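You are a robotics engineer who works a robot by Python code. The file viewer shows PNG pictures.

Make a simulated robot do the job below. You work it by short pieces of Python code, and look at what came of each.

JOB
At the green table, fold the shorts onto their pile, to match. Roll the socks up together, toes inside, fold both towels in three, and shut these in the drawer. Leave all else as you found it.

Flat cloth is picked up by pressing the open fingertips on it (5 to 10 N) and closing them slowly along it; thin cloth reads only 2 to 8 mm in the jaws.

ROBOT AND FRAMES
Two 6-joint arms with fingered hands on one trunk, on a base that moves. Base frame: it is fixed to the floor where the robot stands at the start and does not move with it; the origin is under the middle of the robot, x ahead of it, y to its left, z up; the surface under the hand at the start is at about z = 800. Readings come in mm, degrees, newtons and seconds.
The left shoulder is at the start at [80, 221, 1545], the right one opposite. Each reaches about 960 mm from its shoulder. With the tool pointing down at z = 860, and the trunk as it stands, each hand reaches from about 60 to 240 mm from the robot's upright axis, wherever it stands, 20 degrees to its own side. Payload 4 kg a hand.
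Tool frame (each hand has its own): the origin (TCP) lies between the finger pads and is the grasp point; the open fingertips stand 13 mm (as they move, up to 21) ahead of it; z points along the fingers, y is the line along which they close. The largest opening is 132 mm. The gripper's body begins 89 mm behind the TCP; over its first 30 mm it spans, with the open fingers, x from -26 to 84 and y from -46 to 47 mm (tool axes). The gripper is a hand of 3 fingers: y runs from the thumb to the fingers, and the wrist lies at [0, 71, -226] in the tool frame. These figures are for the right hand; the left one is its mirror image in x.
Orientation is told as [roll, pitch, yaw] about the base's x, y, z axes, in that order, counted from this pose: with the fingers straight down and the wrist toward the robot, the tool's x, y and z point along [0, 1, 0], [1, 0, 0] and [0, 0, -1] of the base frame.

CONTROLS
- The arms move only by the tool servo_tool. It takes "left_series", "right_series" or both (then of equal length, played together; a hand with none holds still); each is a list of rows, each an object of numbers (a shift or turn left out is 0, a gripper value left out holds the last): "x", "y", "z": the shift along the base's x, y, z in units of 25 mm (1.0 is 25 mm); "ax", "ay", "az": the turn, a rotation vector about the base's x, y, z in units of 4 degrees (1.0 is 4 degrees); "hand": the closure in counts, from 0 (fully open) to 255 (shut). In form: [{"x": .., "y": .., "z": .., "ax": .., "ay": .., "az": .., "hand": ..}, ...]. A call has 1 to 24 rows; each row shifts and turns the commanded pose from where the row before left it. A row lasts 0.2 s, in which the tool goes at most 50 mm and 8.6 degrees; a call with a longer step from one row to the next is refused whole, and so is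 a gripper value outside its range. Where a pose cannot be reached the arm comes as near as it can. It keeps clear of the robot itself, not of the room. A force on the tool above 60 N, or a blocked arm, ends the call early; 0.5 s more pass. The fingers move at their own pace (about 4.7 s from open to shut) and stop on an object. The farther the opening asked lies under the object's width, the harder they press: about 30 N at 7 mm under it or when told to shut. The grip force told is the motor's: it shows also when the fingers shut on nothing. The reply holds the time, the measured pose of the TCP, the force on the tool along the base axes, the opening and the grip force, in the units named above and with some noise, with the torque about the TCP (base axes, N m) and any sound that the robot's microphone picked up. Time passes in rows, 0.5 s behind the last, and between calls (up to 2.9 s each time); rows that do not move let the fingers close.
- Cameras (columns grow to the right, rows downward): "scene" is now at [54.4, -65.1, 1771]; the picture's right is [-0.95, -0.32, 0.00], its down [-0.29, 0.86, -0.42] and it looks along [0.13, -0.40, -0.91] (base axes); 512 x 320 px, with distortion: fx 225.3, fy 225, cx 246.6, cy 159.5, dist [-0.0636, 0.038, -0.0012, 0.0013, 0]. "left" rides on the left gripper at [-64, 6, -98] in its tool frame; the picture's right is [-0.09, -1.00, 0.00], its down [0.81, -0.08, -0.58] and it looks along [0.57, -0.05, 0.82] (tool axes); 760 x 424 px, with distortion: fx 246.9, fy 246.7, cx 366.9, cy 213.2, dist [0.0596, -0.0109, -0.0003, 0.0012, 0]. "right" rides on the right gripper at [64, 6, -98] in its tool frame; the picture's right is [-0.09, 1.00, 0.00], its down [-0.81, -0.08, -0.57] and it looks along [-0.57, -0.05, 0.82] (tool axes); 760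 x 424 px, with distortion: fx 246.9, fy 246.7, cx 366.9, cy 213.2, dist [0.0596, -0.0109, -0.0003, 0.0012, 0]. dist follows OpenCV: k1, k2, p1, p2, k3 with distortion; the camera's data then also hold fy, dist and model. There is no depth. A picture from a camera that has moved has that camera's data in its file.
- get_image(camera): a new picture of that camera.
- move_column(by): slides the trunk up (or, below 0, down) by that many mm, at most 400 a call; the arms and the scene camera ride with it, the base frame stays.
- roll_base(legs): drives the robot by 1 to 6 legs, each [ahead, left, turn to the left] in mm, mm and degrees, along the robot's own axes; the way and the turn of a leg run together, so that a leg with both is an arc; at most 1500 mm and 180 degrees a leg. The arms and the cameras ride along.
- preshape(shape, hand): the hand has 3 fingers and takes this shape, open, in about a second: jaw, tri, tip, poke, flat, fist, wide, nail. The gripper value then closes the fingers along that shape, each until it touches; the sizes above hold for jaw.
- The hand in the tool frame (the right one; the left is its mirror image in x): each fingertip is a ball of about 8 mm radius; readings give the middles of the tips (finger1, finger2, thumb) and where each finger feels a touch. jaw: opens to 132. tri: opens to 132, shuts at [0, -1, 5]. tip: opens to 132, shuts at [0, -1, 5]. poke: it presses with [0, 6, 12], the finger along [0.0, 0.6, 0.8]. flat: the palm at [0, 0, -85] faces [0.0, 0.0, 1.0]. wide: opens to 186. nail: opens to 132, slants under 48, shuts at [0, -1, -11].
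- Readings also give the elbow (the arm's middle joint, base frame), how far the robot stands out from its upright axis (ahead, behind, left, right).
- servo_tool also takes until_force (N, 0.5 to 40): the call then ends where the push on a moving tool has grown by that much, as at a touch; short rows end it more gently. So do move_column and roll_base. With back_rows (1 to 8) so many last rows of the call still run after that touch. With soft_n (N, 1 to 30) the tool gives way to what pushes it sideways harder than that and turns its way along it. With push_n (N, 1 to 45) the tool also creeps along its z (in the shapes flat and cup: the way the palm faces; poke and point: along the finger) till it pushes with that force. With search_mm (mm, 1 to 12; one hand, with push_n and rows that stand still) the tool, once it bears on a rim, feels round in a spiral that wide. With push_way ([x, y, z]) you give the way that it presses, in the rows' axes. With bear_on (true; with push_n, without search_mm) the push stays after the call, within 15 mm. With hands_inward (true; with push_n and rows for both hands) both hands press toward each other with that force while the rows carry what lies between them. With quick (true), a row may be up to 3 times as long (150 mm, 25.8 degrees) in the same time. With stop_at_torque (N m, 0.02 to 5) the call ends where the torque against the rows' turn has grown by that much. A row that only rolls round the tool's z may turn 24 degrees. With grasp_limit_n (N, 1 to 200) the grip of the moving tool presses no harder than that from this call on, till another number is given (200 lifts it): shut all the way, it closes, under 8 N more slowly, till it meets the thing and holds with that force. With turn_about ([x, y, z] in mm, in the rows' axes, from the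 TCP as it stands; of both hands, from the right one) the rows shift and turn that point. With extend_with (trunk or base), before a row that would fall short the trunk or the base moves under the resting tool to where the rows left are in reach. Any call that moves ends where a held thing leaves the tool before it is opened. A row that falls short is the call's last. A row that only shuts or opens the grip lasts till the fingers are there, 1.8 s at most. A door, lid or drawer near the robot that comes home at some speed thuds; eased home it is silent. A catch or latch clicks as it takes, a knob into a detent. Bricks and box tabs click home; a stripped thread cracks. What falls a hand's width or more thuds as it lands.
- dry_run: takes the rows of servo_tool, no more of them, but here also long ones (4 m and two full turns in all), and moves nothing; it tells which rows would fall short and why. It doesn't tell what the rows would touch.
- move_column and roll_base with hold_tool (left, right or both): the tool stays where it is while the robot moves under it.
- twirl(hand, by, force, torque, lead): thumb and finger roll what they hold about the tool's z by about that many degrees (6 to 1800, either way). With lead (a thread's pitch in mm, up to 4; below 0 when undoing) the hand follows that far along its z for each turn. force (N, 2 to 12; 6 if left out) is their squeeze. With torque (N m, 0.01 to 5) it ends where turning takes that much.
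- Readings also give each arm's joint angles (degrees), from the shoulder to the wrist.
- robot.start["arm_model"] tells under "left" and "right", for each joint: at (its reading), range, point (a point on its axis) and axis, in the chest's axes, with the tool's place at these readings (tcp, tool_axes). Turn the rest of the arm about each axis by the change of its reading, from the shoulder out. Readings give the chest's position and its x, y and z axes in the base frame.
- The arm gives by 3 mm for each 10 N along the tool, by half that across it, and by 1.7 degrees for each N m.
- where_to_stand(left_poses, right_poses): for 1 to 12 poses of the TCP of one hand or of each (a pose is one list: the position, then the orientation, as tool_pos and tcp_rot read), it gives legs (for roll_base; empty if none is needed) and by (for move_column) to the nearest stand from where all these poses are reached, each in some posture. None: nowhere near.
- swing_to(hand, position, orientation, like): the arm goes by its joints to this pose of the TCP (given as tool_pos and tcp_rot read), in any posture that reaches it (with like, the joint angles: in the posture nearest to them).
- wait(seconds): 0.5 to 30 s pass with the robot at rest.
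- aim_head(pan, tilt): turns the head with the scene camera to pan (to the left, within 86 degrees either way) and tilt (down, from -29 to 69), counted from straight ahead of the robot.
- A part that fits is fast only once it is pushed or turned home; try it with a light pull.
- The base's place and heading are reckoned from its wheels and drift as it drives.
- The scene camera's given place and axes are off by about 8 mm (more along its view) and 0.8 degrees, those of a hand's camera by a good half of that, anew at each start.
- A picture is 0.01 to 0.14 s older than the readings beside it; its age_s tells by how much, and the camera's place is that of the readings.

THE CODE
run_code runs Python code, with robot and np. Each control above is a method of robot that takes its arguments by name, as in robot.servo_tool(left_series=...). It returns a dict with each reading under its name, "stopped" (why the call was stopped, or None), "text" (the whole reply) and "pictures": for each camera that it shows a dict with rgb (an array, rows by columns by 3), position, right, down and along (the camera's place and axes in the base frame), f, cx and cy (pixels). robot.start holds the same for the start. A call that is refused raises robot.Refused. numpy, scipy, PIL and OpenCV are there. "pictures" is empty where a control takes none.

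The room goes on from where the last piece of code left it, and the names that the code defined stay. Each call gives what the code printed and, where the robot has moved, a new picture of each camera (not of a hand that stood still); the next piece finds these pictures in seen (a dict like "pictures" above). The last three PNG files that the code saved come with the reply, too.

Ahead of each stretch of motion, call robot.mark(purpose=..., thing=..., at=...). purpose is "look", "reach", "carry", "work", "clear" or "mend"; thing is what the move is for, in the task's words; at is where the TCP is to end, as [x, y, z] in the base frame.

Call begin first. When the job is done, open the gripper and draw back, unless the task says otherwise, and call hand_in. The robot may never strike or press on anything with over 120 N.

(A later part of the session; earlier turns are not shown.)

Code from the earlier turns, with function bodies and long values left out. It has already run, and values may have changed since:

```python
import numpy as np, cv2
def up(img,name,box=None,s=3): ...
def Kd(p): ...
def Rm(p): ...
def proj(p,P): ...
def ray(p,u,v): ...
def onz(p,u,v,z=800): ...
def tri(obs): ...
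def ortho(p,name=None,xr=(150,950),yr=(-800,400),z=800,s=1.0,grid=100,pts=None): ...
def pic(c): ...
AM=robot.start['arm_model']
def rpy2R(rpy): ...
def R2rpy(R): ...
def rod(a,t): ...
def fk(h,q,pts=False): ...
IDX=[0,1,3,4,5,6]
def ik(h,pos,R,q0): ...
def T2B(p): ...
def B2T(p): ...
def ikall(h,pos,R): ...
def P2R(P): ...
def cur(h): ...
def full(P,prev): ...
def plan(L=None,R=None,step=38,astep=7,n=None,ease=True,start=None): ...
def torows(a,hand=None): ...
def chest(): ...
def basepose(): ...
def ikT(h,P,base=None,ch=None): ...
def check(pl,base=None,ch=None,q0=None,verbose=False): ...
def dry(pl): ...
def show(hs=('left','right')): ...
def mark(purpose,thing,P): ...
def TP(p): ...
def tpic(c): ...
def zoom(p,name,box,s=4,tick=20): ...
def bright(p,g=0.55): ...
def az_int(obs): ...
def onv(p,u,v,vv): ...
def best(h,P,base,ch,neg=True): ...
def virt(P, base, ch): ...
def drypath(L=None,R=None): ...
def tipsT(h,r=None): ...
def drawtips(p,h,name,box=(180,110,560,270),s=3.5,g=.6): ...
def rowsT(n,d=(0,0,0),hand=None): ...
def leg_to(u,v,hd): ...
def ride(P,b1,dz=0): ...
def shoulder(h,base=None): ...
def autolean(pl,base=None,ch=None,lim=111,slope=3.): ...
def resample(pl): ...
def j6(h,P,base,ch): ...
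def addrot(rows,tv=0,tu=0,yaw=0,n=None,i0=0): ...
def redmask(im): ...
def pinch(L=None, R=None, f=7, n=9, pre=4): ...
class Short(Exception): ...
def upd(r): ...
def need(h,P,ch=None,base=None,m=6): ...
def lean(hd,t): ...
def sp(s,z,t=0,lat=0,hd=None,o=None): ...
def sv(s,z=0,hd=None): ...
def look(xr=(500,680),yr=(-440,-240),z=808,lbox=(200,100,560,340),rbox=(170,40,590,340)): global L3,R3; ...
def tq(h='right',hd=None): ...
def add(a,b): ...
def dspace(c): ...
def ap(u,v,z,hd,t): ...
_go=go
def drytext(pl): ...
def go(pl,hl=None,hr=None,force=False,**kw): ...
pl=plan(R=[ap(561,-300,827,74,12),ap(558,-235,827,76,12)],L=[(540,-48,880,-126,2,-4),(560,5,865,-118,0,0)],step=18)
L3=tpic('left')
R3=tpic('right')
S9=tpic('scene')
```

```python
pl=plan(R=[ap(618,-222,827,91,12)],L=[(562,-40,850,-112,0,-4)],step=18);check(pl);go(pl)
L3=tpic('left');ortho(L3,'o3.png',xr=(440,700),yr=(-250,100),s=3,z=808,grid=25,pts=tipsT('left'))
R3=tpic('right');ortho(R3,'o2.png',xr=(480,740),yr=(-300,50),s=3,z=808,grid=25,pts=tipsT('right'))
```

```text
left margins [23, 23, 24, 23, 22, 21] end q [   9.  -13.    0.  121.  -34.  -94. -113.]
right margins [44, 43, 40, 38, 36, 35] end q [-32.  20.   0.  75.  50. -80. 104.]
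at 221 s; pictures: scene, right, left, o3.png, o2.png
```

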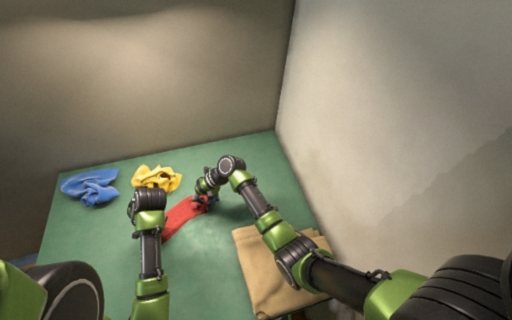

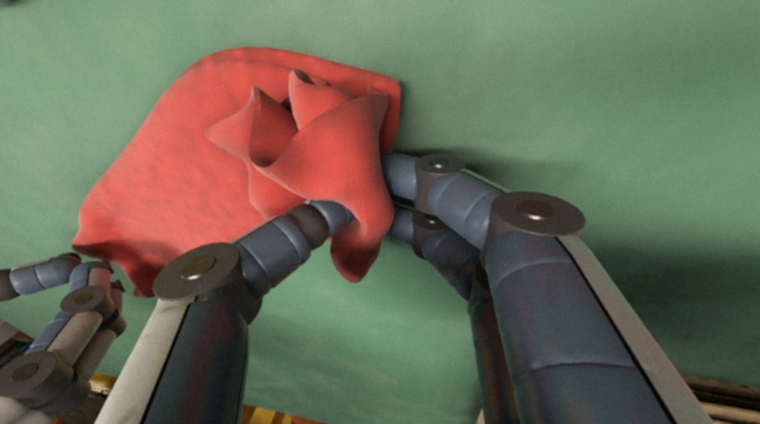

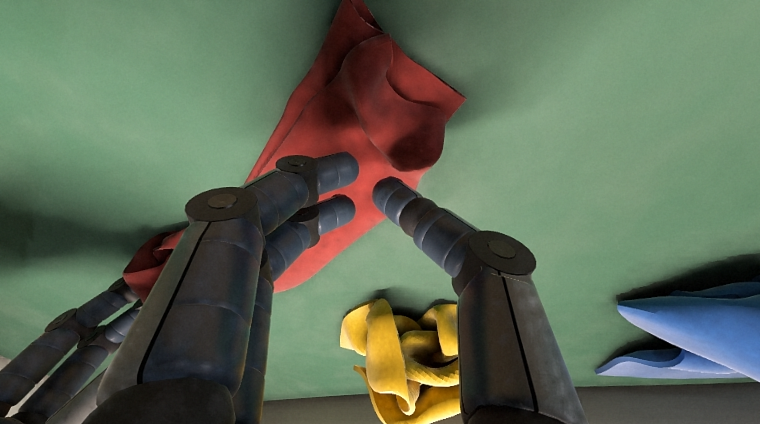

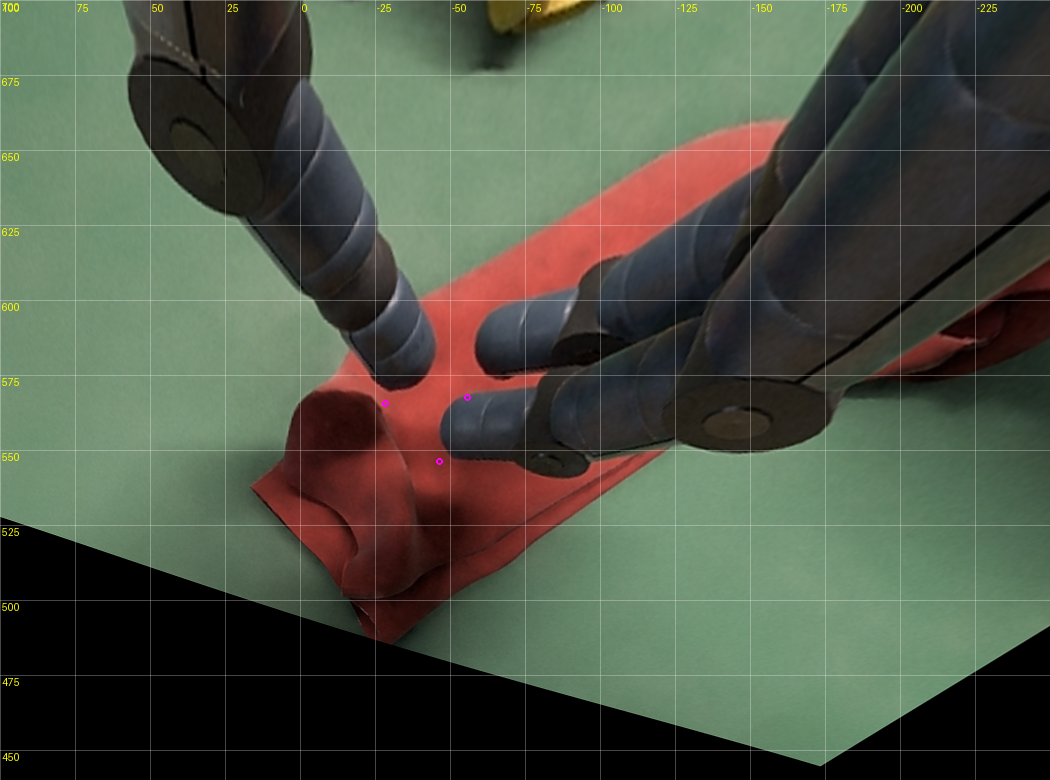

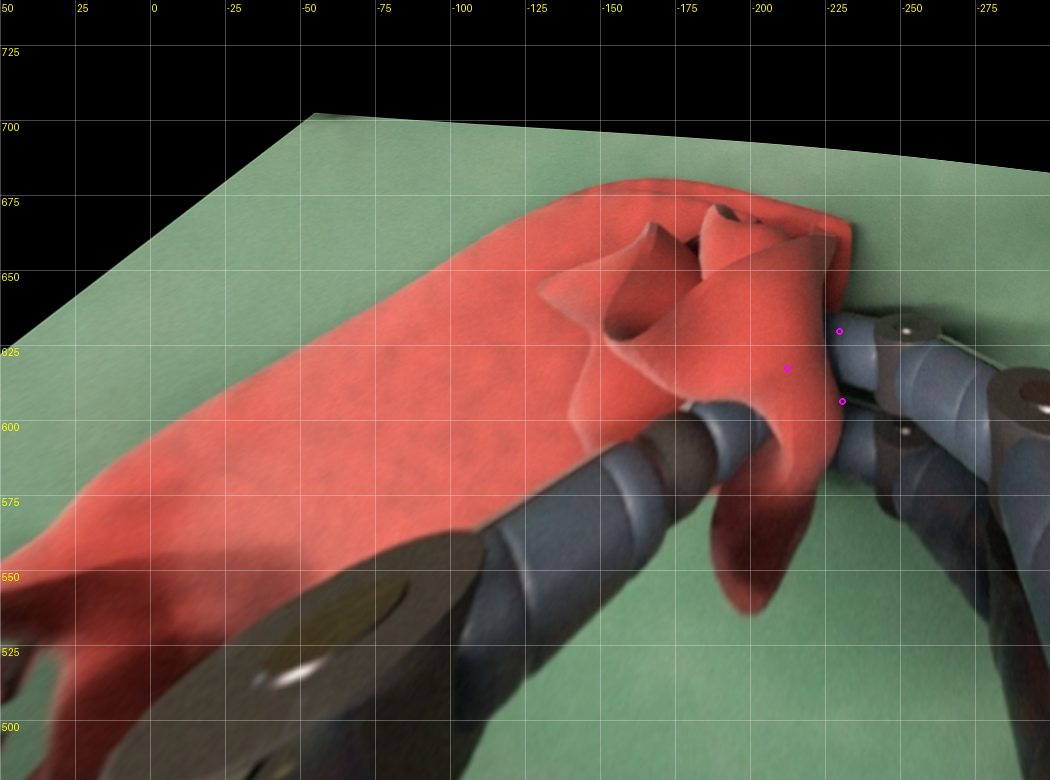

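```python
go(plan(L=[(550,-42,824,-108,0,0)],step=14))
upd(robot.servo_tool(left_series=rowsT(4),push_n=9,bear_on=True));show(['left'])
pl=plan(R=[ap(618,-245,830,90,16),ap(616,-315,824,88,18)],step=10,ease=False);check(pl)
go(pl,until_force=3);show()
look(xr=(500,720),yr=(-400,-120),z=812,lbox=(0,150,380,424))
```

```text
>> left_mean force: [0.01, 0.35, 5.53]
  >> left_still pressing with: 9
  >> right_mean force: [-0.35, 0.31, 0.6]
left [ 5.506e+02 -4.250e+01  8.174e+02 -1.078e+02  4.000e-01 -2.000e-01] F [-1.2  0.4 11.9] w 8.6 g 0.1 q [   6  -15    0  117  -39  -93 -104]
t 223.7 base [ 118.2 -258.3  -14.7] ch 1385.5 stopped None []
right margins [35, 34, 34, 33, 32, 32, 31, 30, 30, 29, 28] end q [-19.  15.   0.  79.  58. -86.  97.]
  >> left_still pressing with: 9
  >> stopped in row 6 (right hand): the force on the tool changed by as much as was asked; the commanded pose now lies on the row's line, as far along as the tool got
STOPPED stopped in row 6 (right hand): the force on the tool changed by as much as was asked; the commanded pose now lies on the row's line, as far along as the tool got
left [ 5.515e+02 -4.280e+01  8.183e+02 -1.078e+02  5.000e-01 -5.000e-01] F [-0.5 -1.8  8.4] w 7.7 g 0.1 q [   6  -15    0  117  -39  -93 -104]
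right [ 6.181e+02 -2.609e+02  8.297e+02 -9.060e+01  4.000e-01  1.690e+01] F [-0.7  1.7 -0.6] w 8.3 g 25.2 q [-26  16   0  78  56 -82 100]
t 226.2 base [ 118.2 -258.3  -14.7] ch 1385.4 stopped stopped in row 6 (right hand): the force on the tool changed by as much as was asked; the commanded pose now lies on the row's line, as far along as the tool got []
at 226 s; pictures: scene, right, left, a.png, o2.png
```

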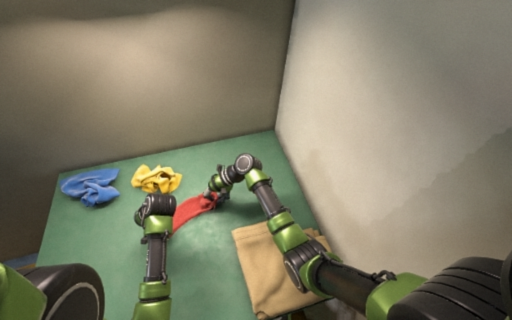

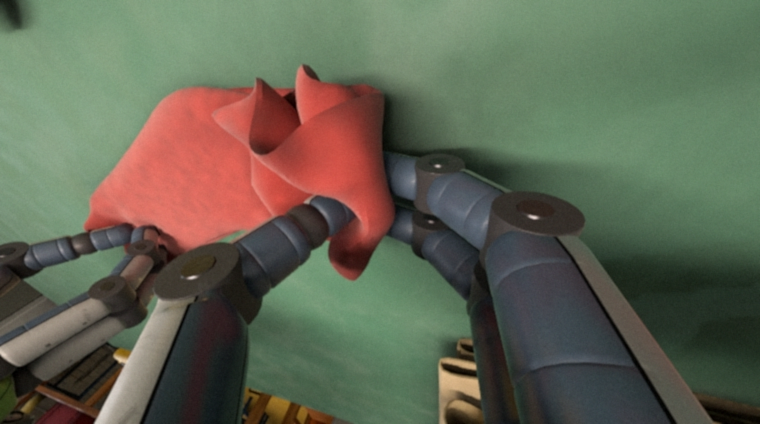

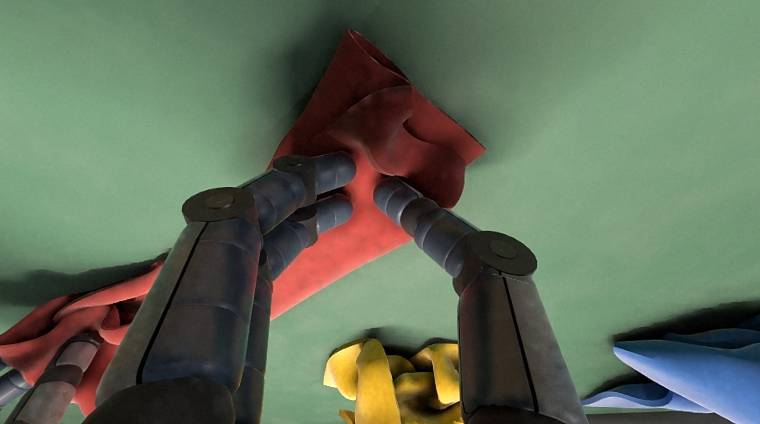

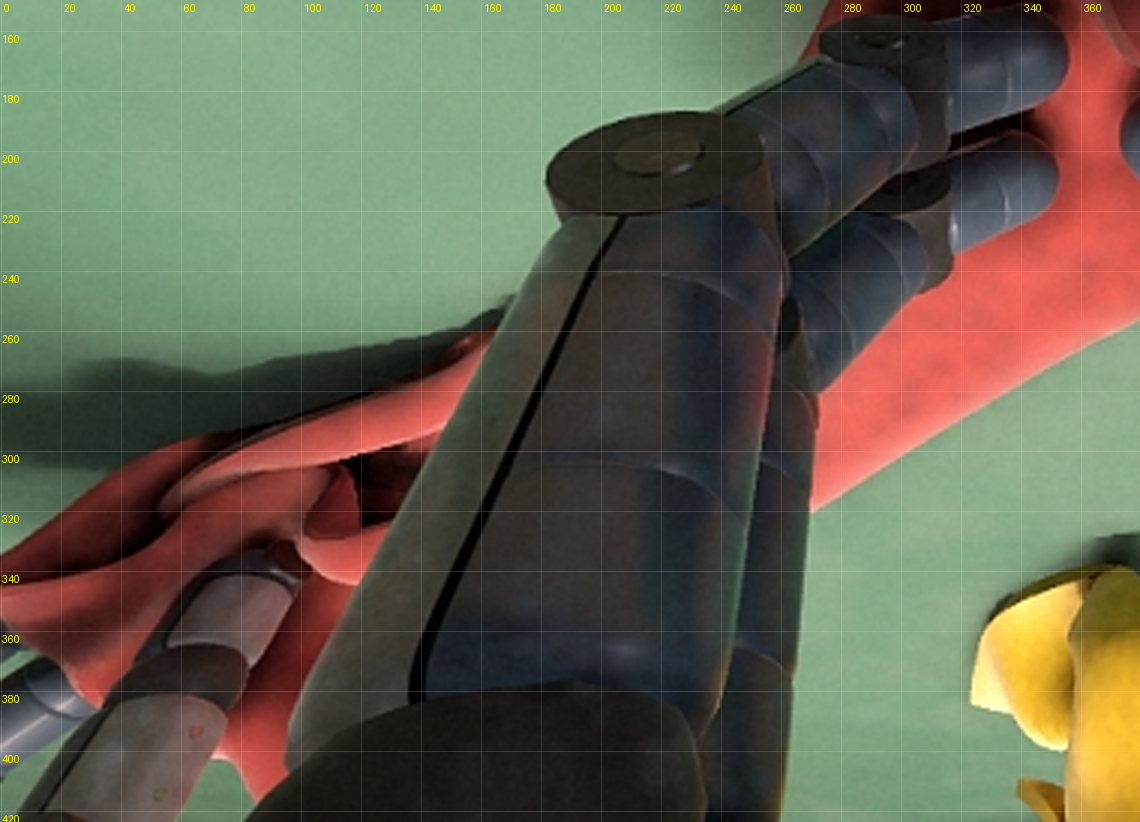

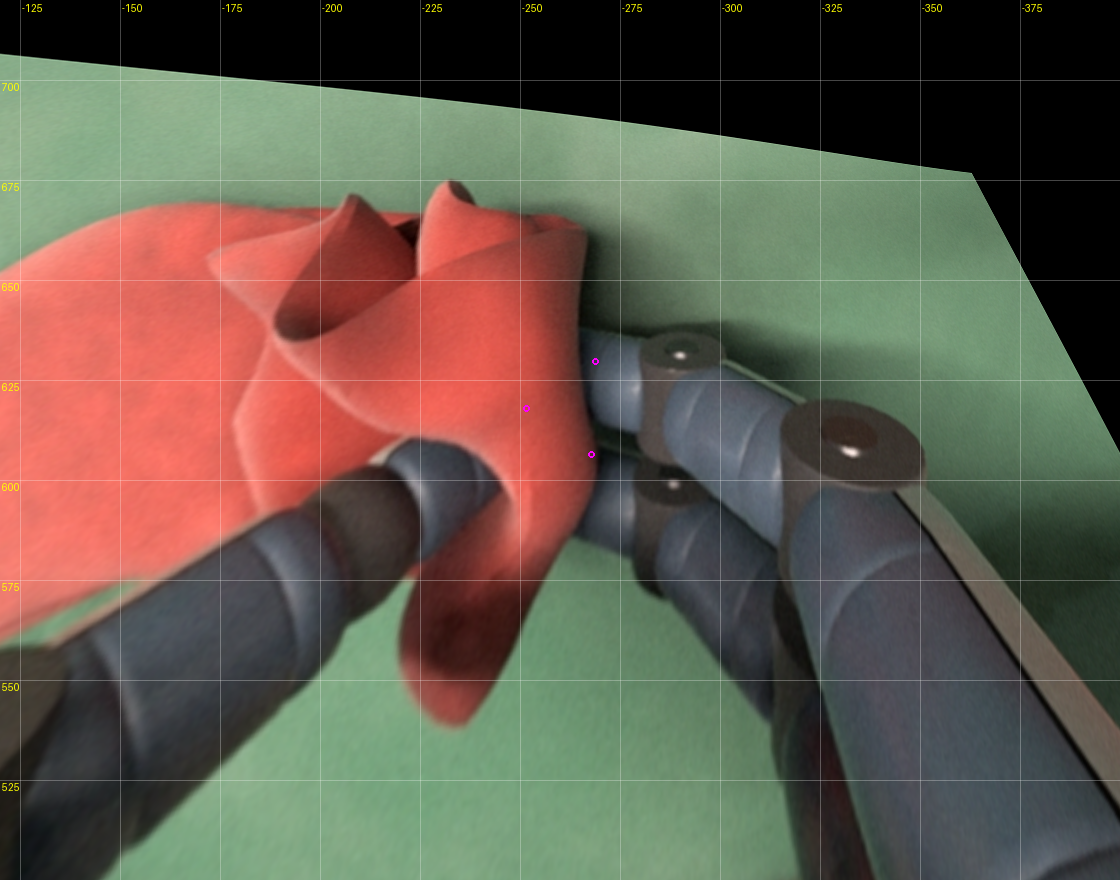

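```python
go(plan(R=[ap(618,-258,834,90,10)],n=4,ease=False),hr=[220,190,165,150])
pl=plan(R=[ap(618,-255,875,90,6),ap(614,-190,885,92,4),ap(610,-138,850,95,4),ap(610,-138,823,95,2)],step=22);check(pl)
go(pl,hr=[150,150,150,170,190,210,225,232]);show()
look(xr=(500,720),yr=(-350,-80),z=812,lbox=(0,150,380,424))
```

```text
>> left_still pressing with: 9
right margins [31, 30, 27, 26, 26, 28, 29, 31, 34, 36, 38, 39] end q [-44.  28.   0.  64.  39. -75. 110.]
  >> left_still pressing with: 9
left [ 5.513e+02 -4.260e+01  8.181e+02 -1.078e+02  4.000e-01 -6.000e-01] F [ 0.7 -2.1  8.4] w 7.4 g 0.1 q [   6  -15    0  117  -39  -93 -104]
right [ 6.094e+02 -1.372e+02  8.231e+02 -8.490e+01 -1.000e-01  2.000e+00] F [-0.2  0.2  0.3] w 12.2 g 0.1 q [-45  28   0  65  39 -75 111]
t 230.4 base [ 118.2 -258.4  -14.7] ch 1385.5 stopped None []
at 230 s; pictures: scene, right, a.png, o2.png
```

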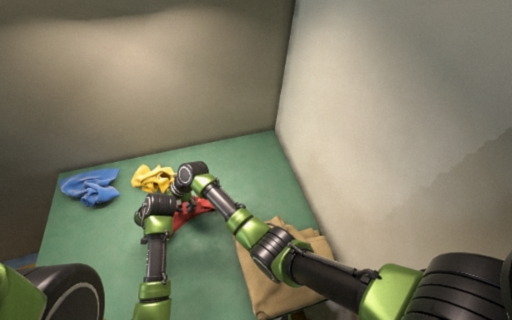

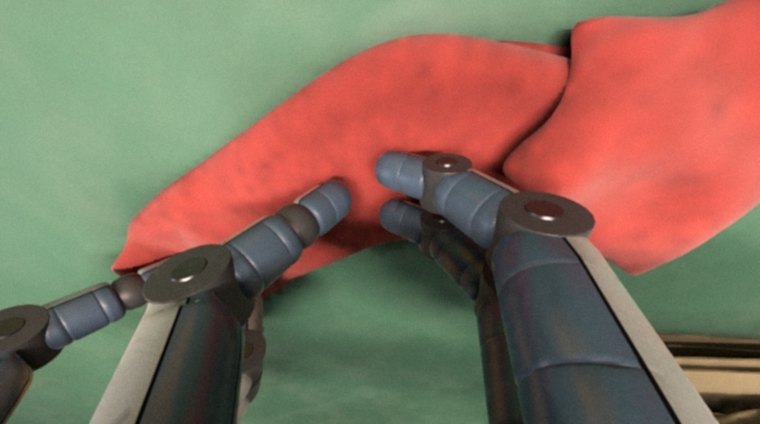

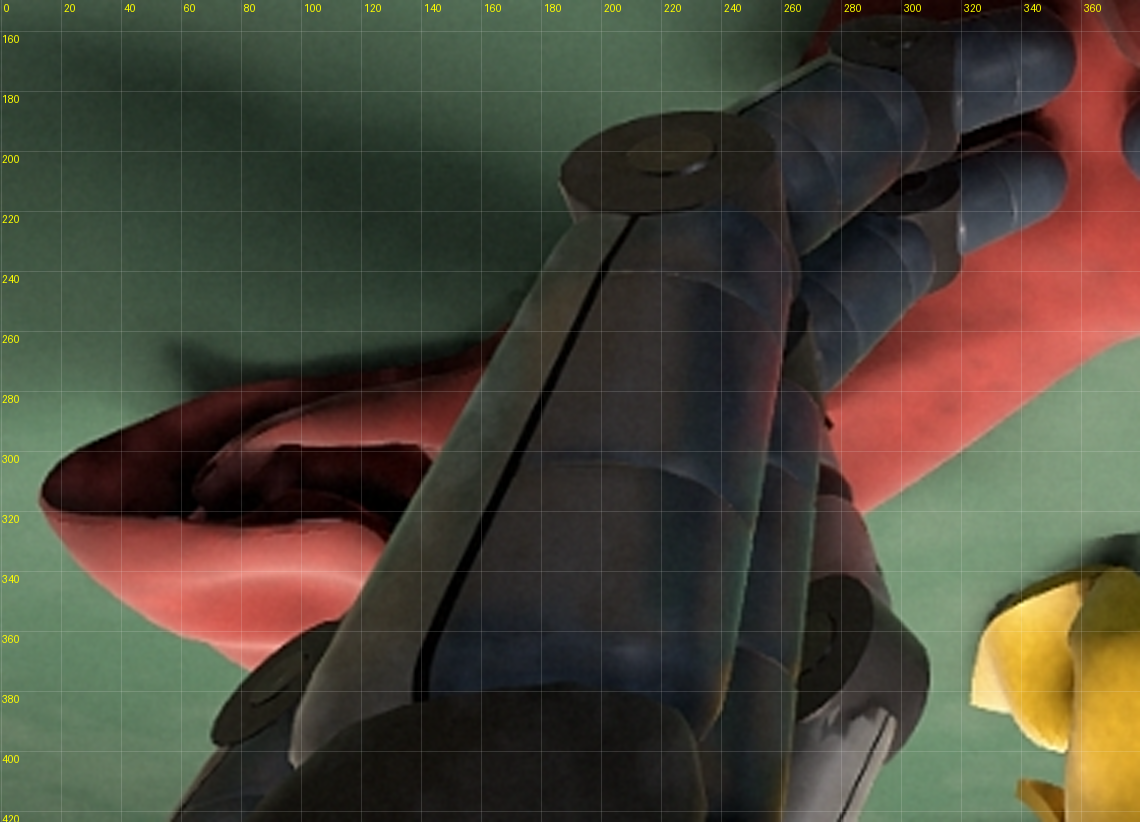

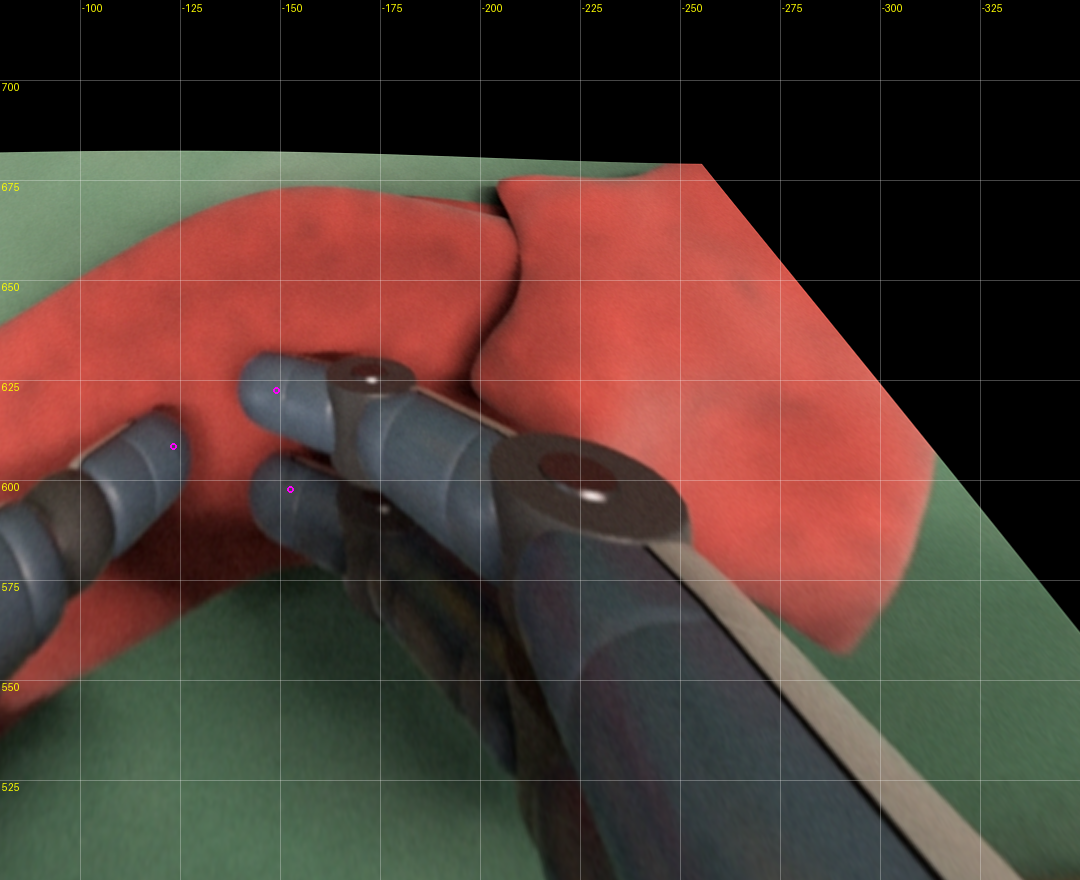

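```python
import inspect
show()
```

```text
left [ 5.513e+02 -4.260e+01  8.181e+02 -1.078e+02  4.000e-01 -6.000e-01] F [ 0.7 -2.1  8.4] w 7.4 g 0.1 q [   6  -15    0  117  -39  -93 -104]
right [ 6.094e+02 -1.372e+02  8.231e+02 -8.490e+01 -1.000e-01  2.000e+00] F [-0.2  0.2  0.3] w 12.2 g 0.1 q [-45  28   0  65  39 -75 111]
t 230.4 base [ 118.2 -258.4  -14.7] ch 1385.5 stopped None []
at 230 s; pictures: none, as the robot has not moved
```

```python
S=tpic('scene');L3=tpic('left');R3=tpic('right')
zoom(S,'s.png',(0,0,512,320),2)
zoom(L3,'a.png',(0,0,760,424),1.5)
ortho(R3,'o2.png',xr=(480,760),yr=(-460,-60),s=2.5,z=808,grid=25,pts=tipsT('right'))
```

```text
at 230 s; pictures: s.png, a.png, o2.png
```

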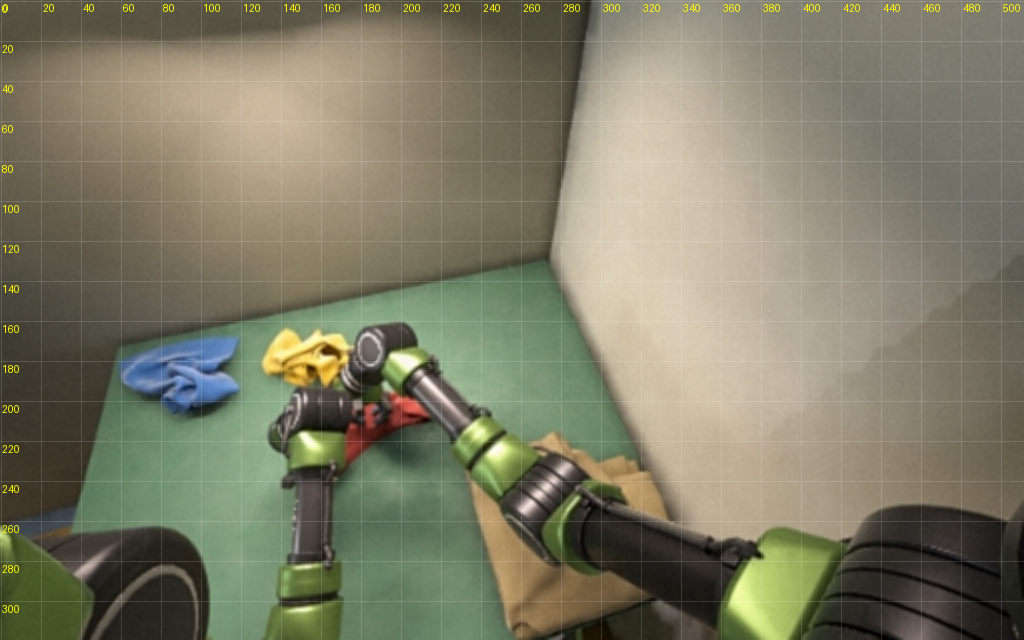

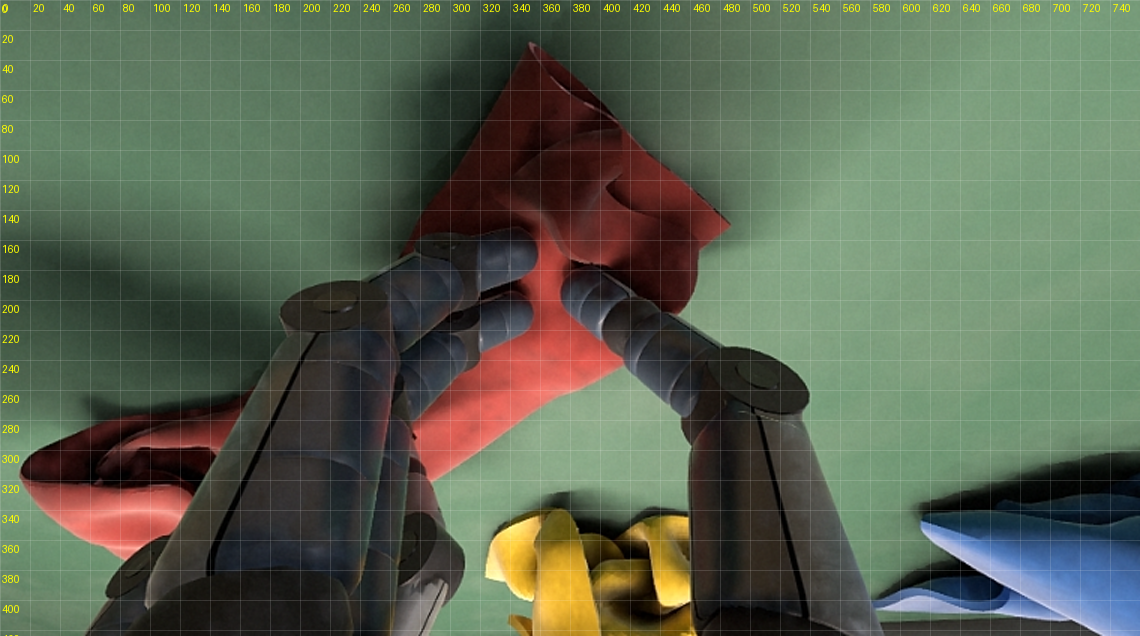

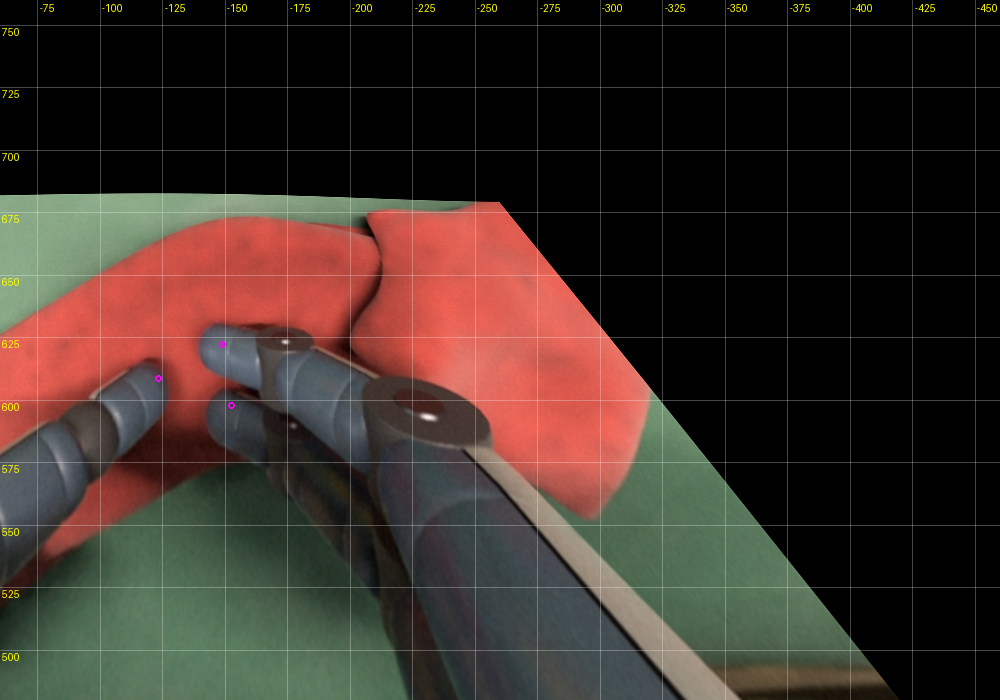

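```python
print(np.round(tipsT('right'),1))
pl=plan(R=[(611,-145,820.5,-85,0,2),(620,-200,820.5,-88,0,2),(618,-330,820.5,-90,0,0)],step=16)
print(len(pl['right']));check(pl)
mark('mend','socks: unroll the loose first roll',(618,-330,820))
r=go(pl);show()
look(xr=(500,720),yr=(-460,-200),lbox=(0,200,380,424))
```

```text
[[ 622.3 -149.2  817.7]
 [ 597.7 -152.6  817.3]
 [ 608.5 -123.4  819.4]]
15
right margins [39, 39, 38, 37, 37, 36, 34, 33, 32, 31, 30, 28, 27, 26, 25] end q [-25.  17.   0.  81.  39. -89. 103.]
  >> left_still pressing with: 9
left [ 5.525e+02 -4.470e+01  8.181e+02 -1.079e+02  6.000e-01 -7.000e-01] F [ 3.  -7.2 10.7] w 5.8 g 0.0 q [   6  -15    0  117  -39  -93 -104]
right [ 6.169e+02 -3.272e+02  8.211e+02 -8.970e+01 -4.000e-01  9.000e-01] F [-2.5 10.2  2.3] w 13.4 g 5.3 q [-25  17   0  81  40 -89 103]
t 233.9 base [ 118.2 -258.3  -14.7] ch 1385.5 stopped None []
at 234 s; pictures: scene, right, a.png, o2.png
```

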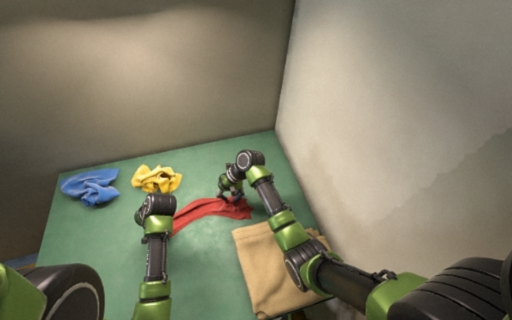

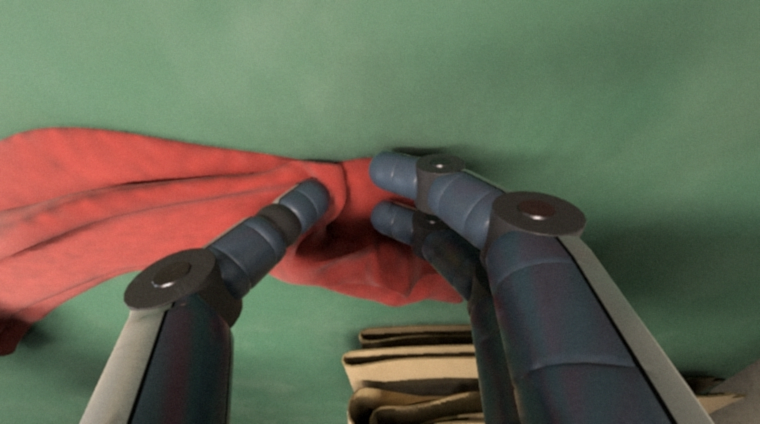

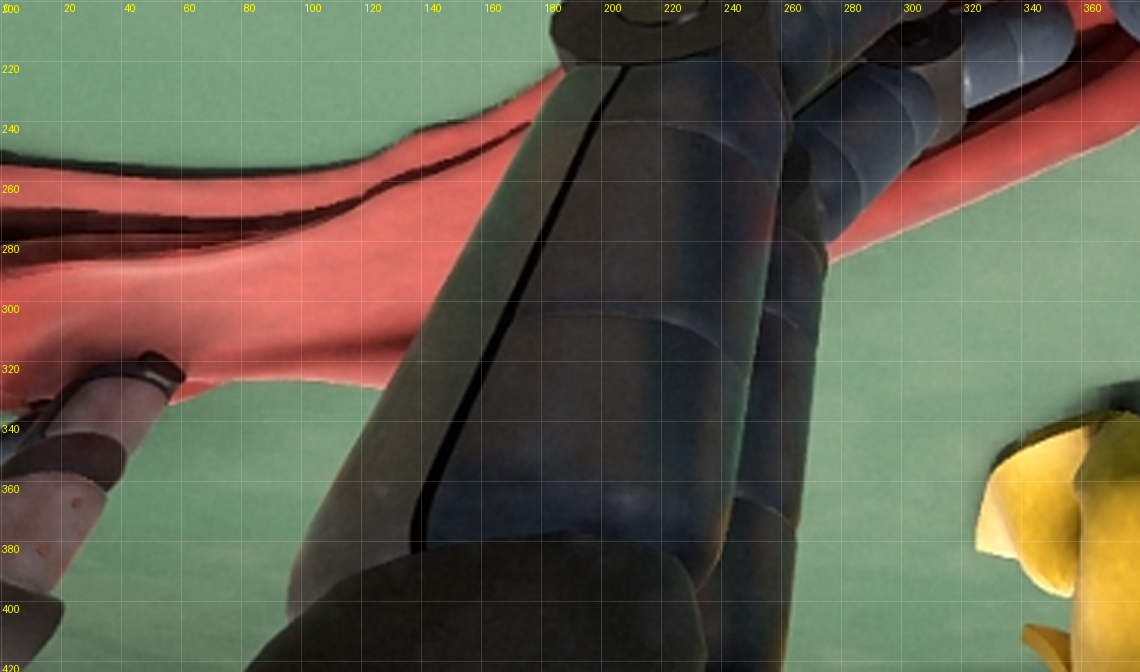

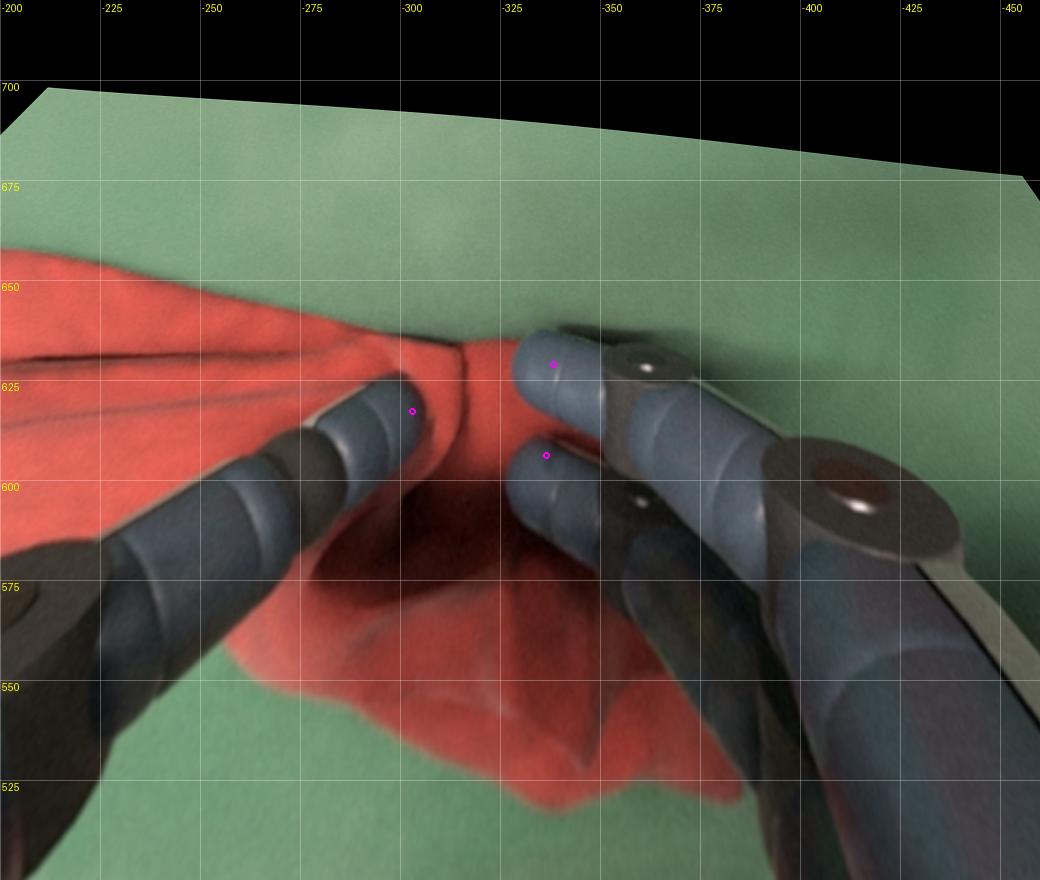

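```python
pl=plan(R=[(614,-320,835),(600,-330,930,-90,0,0)],step=25)
check(pl)
mark('mend','socks: lift off the unrolled toes',(600,-330,930))
r=go(pl,hr=190);show()
R3=tpic('right');S=tpic('scene')
ortho(R3,'o2.png',xr=(440,720),yr=(-460,-40),s=2.5,z=806,grid=25)
ortho(S,'o1.png',xr=(440,720),yr=(-460,40),s=2,z=806,grid=50)
```

```text
right margins [25, 24, 22, 19, 16, 13, 11] end q [ -26.   17.    0.   99.   40. -103.  115.]
  >> left_still pressing with: 9
left [ 5.515e+02 -4.350e+01  8.180e+02 -1.079e+02  6.000e-01 -3.000e-01] F [ 0.9 -1.2 10.8] w 8.3 g 0.1 q [   6  -15    0  117  -39  -93 -104]
right [ 6.016e+02 -3.330e+02  9.284e+02 -9.020e+01  4.000e-01 -8.000e-01] F [-0.6  0.2  0. ] w 33.3 g 0.1 q [ -26   17    0   99   39 -103  115]
t 236.5 base [ 118.2 -258.3  -14.7] ch 1385.5 stopped None []
at 236 s; pictures: scene, right, o2.png, o1.png
```

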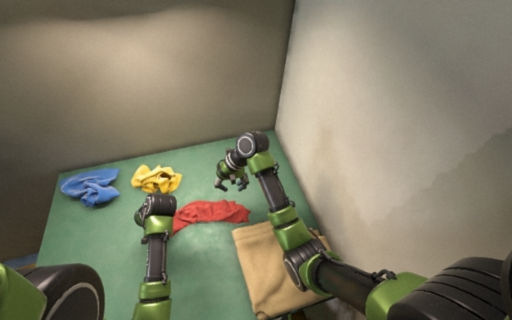

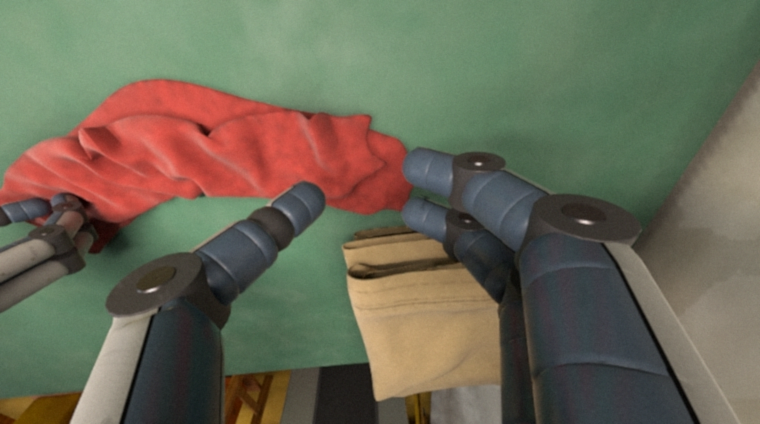

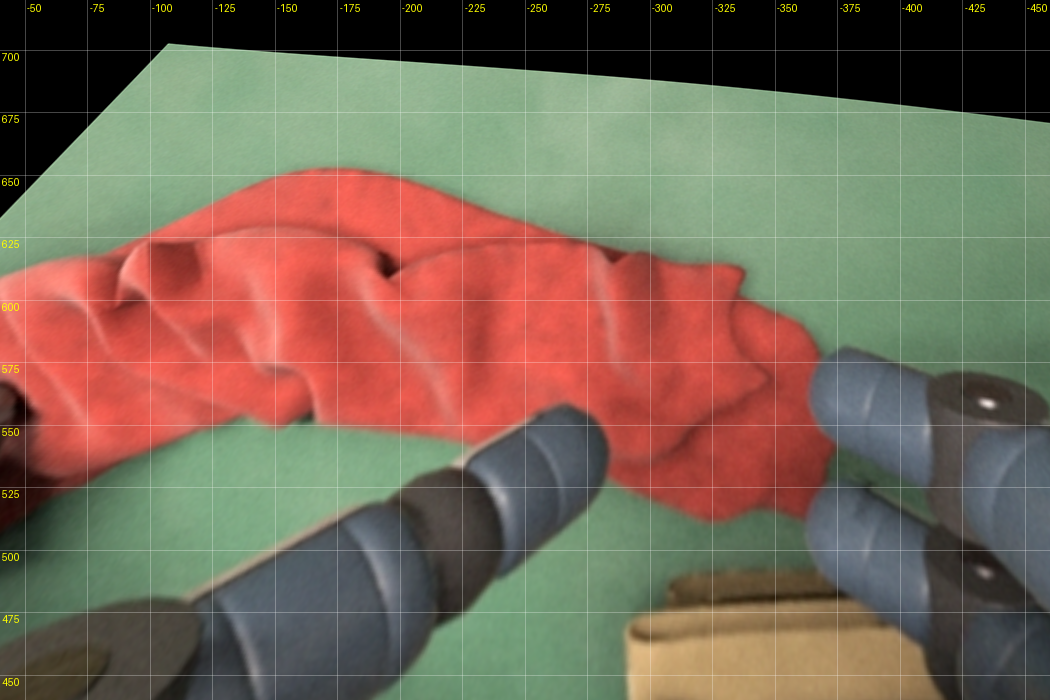

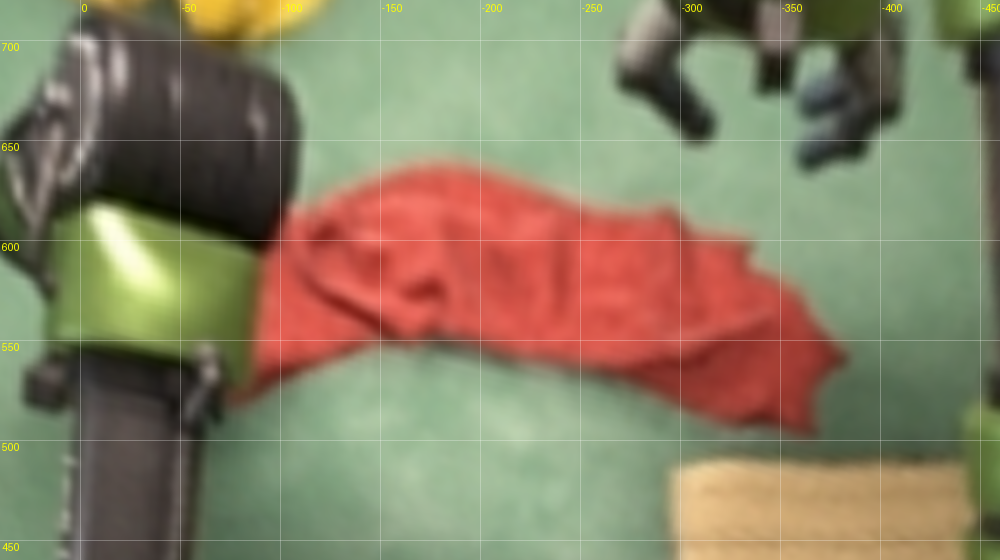

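```python
L3=tpic('left')
zoom(R3,'a.png',(220,80,460,240),4.5)
zoom(R3,'b.png',(0,60,260,280),4)
zoom(L3,'c.png',(0,0,760,424),1.5)
```

```text
at 236 s; pictures: a.png, b.png, c.png
```

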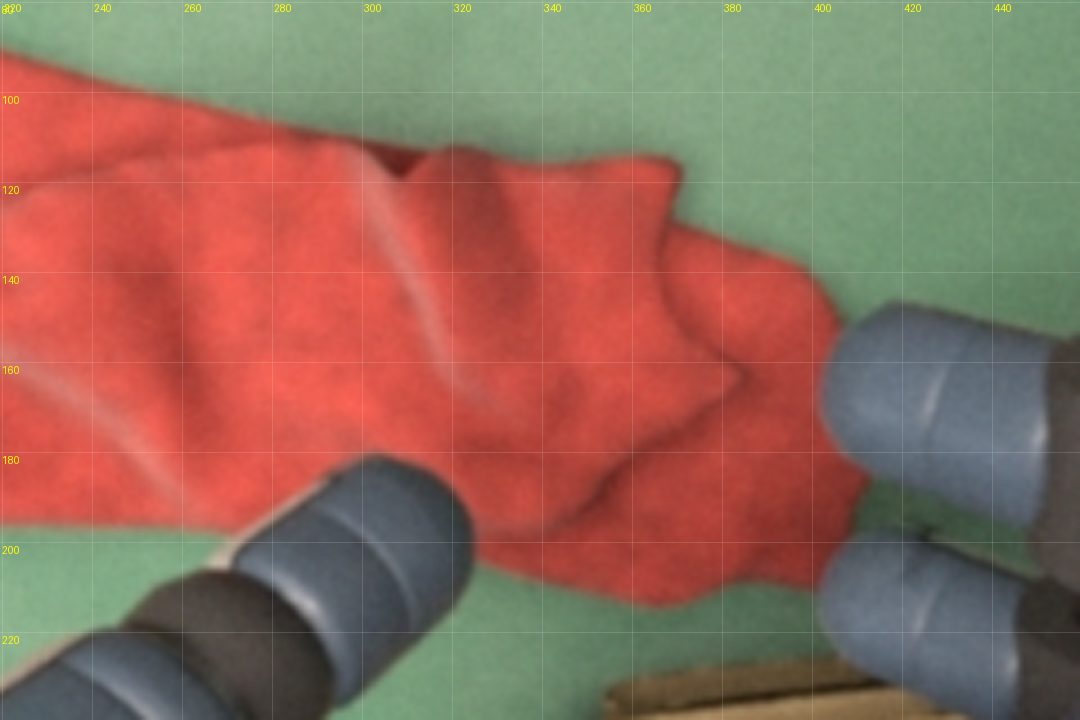

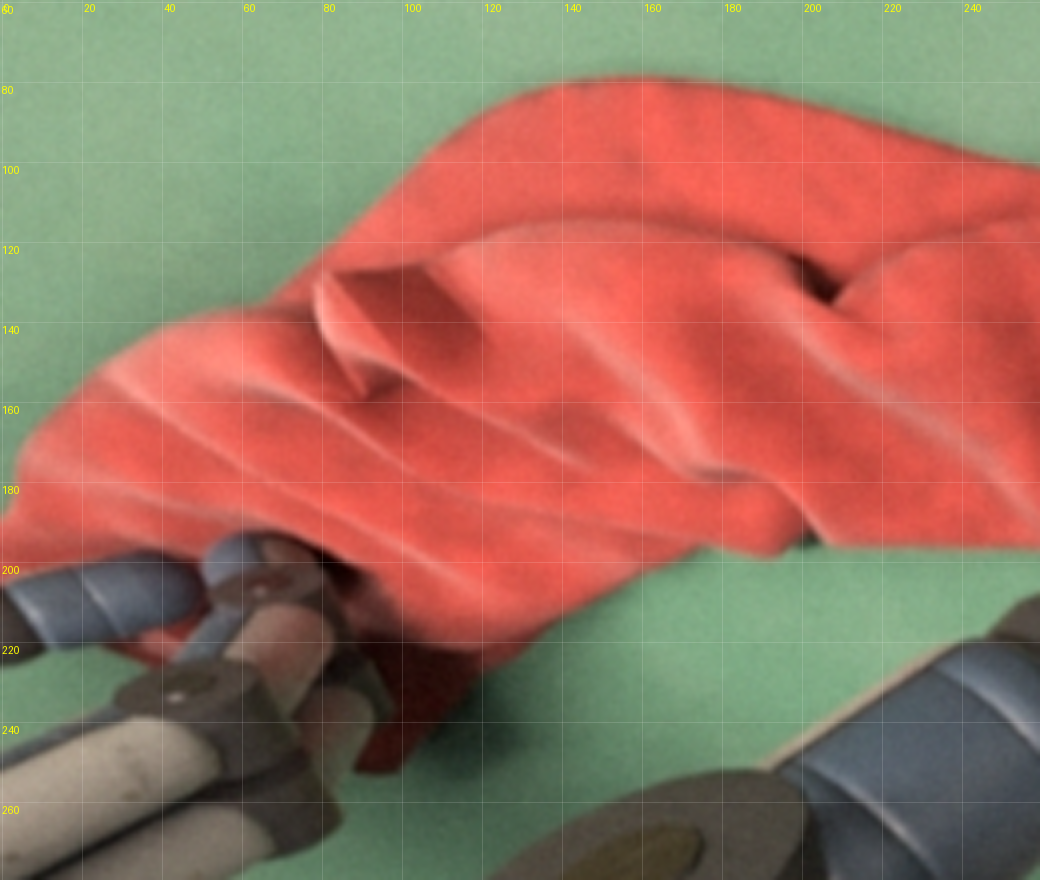

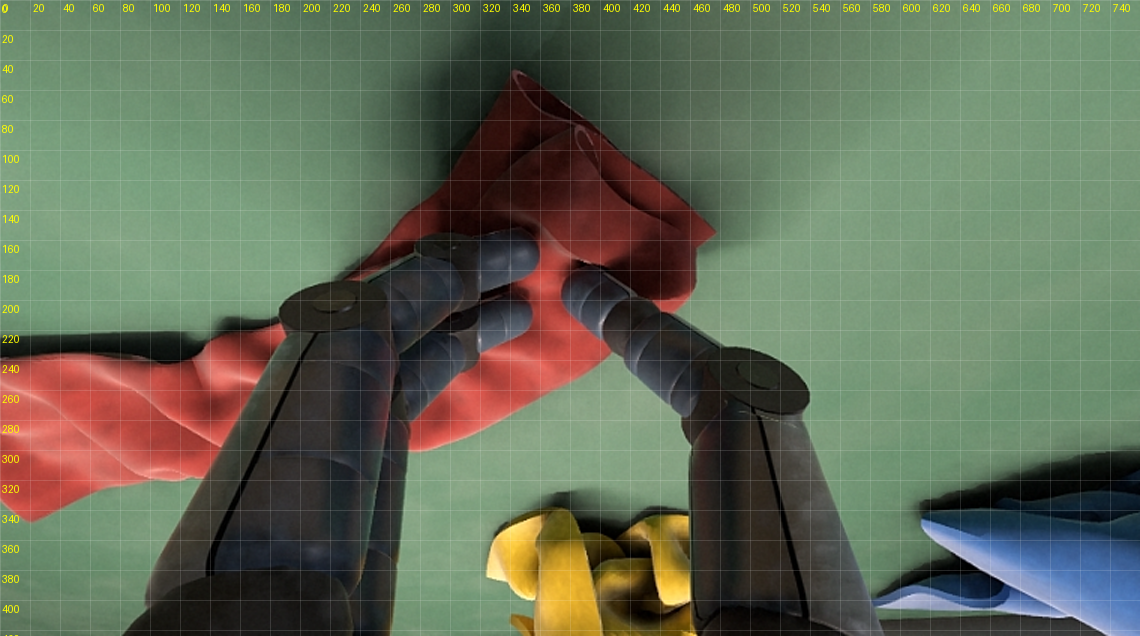

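```python
print(AM['right']['range'],IDX)
bp=basepose();
for ch in (1385,1450):
  for (u,v,hd) in [(570,-345,80),(590,-345,88),(590,-280,90),(595,-200,95),(585,-130,110),(550,-60,120)]:
    print(ch,u,v,hd,[ (t,)+ (lambda b:(b[0],None if b[1] is None else int(b[1][3])))(best('right',ap(u,v,830,hd,t),bp,ch)) for t in (-70,-60,-48,-30,0,25,35,45,55)])
```

```text
[[-107.0, 107.0], [-66.0, 124.0], [0.0, 0.0], [2.0, 147.0], [-164.0, 164.0], [-115.0, 115.0], [-172.0, 172.0]] [0, 1, 3, 4, 5, 6]
1385 570 -345 80 [(-70, 18, 38), (-60, 16, 56), (-48, 16, 70), (-30, 20, 85), (0, 28, 96), (25, 30, 92), (35, 29, 87), (45, 26, 80), (55, 23, 72)]
1385 590 -345 88 [(-70, 20, 40), (-60, 18, 56), (-48, 18, 69), (-30, 19, 82), (0, 23, 90), (25, 23, 84), (35, 22, 78), (45, 19, 70), (55, 15, 60)]
1385 590 -280 90 [(-70, -999, None), (-60, 23, 42), (-48, 21, 60), (-30, 22, 76), (0, 28, 86), (25, 29, 82), (35, 28, 77), (45, 26, 69), (55, 21, 60)]
1385 595 -200 95 [(-70, -999, None), (-60, -999, None), (-48, 29, 40), (-30, 27, 63), (0, 32, 77), (25, 34, 74), (35, 33, 69), (45, 30, 62), (55, 26, 51)]
1385 585 -130 110 [(-70, -999, None), (-60, -999, None), (-48, 24, 26), (-30, 30, 53), (0, 30, 65), (25, 29, 59), (35, 27, 51), (45, 24, 39), (55, -999, None)]
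1385 550 -60 120 [(-70, -999, None), (-60, -999, None), (-48, -999, None), (-30, 33, 44), (0, 31, 57), (25, 29, 48), (35, 27, 38), (45, -999, None), (55, -999, None)]
1450 570 -345 80 [(-70, -999, None), (-60, 32, 34), (-48, 29, 56), (-30, 30, 74), (0, 36, 85), (25, 35, 80), (35, 32, 73), (45, 27, 65), (55, 21, 52)]
1450 590 -345 88 [(-70, -999, None), (-60, 32, 35), (-48, 30, 55), (-30, 30, 71), (0, 32, 79), (25, 28, 71), (35, 25, 63), (45, 21, 52), (55, 15, 34)]
1450 590 -280 90 [(-70, -999, None), (-60, -999, None), (-48, 35, 42), (-30, 33, 63), (0, 36, 75), (25, 34, 69), (35, 31, 62), (45, 27, 51), (55, 20, 33)]
1450 595 -200 95 [(-70, -999, None), (-60, -999, None), (-48, -999, None), (-30, 40, 48), (0, 41, 65), (25, 39, 60), (35, 36, 52), (45, 31, 39), (55, -999, None)]
1450 585 -130 110 [(-70, -999, None), (-60, -999, None), (-48, -999, None), (-30, 31, 33), (0, 39, 51), (25, 35, 39), (35, 13, 16), (45, -999, None), (55, -999, None)]
1450 550 -60 120 [(-70, -999, None), (-60, -999, None), (-48, -999, None), (-30, -999, None), (0, 37, 39), (25, -999, None), (35, -999, None), (45, -999, None), (55, -999, None)]
at 236 s; pictures: none, as the robot has not moved
```

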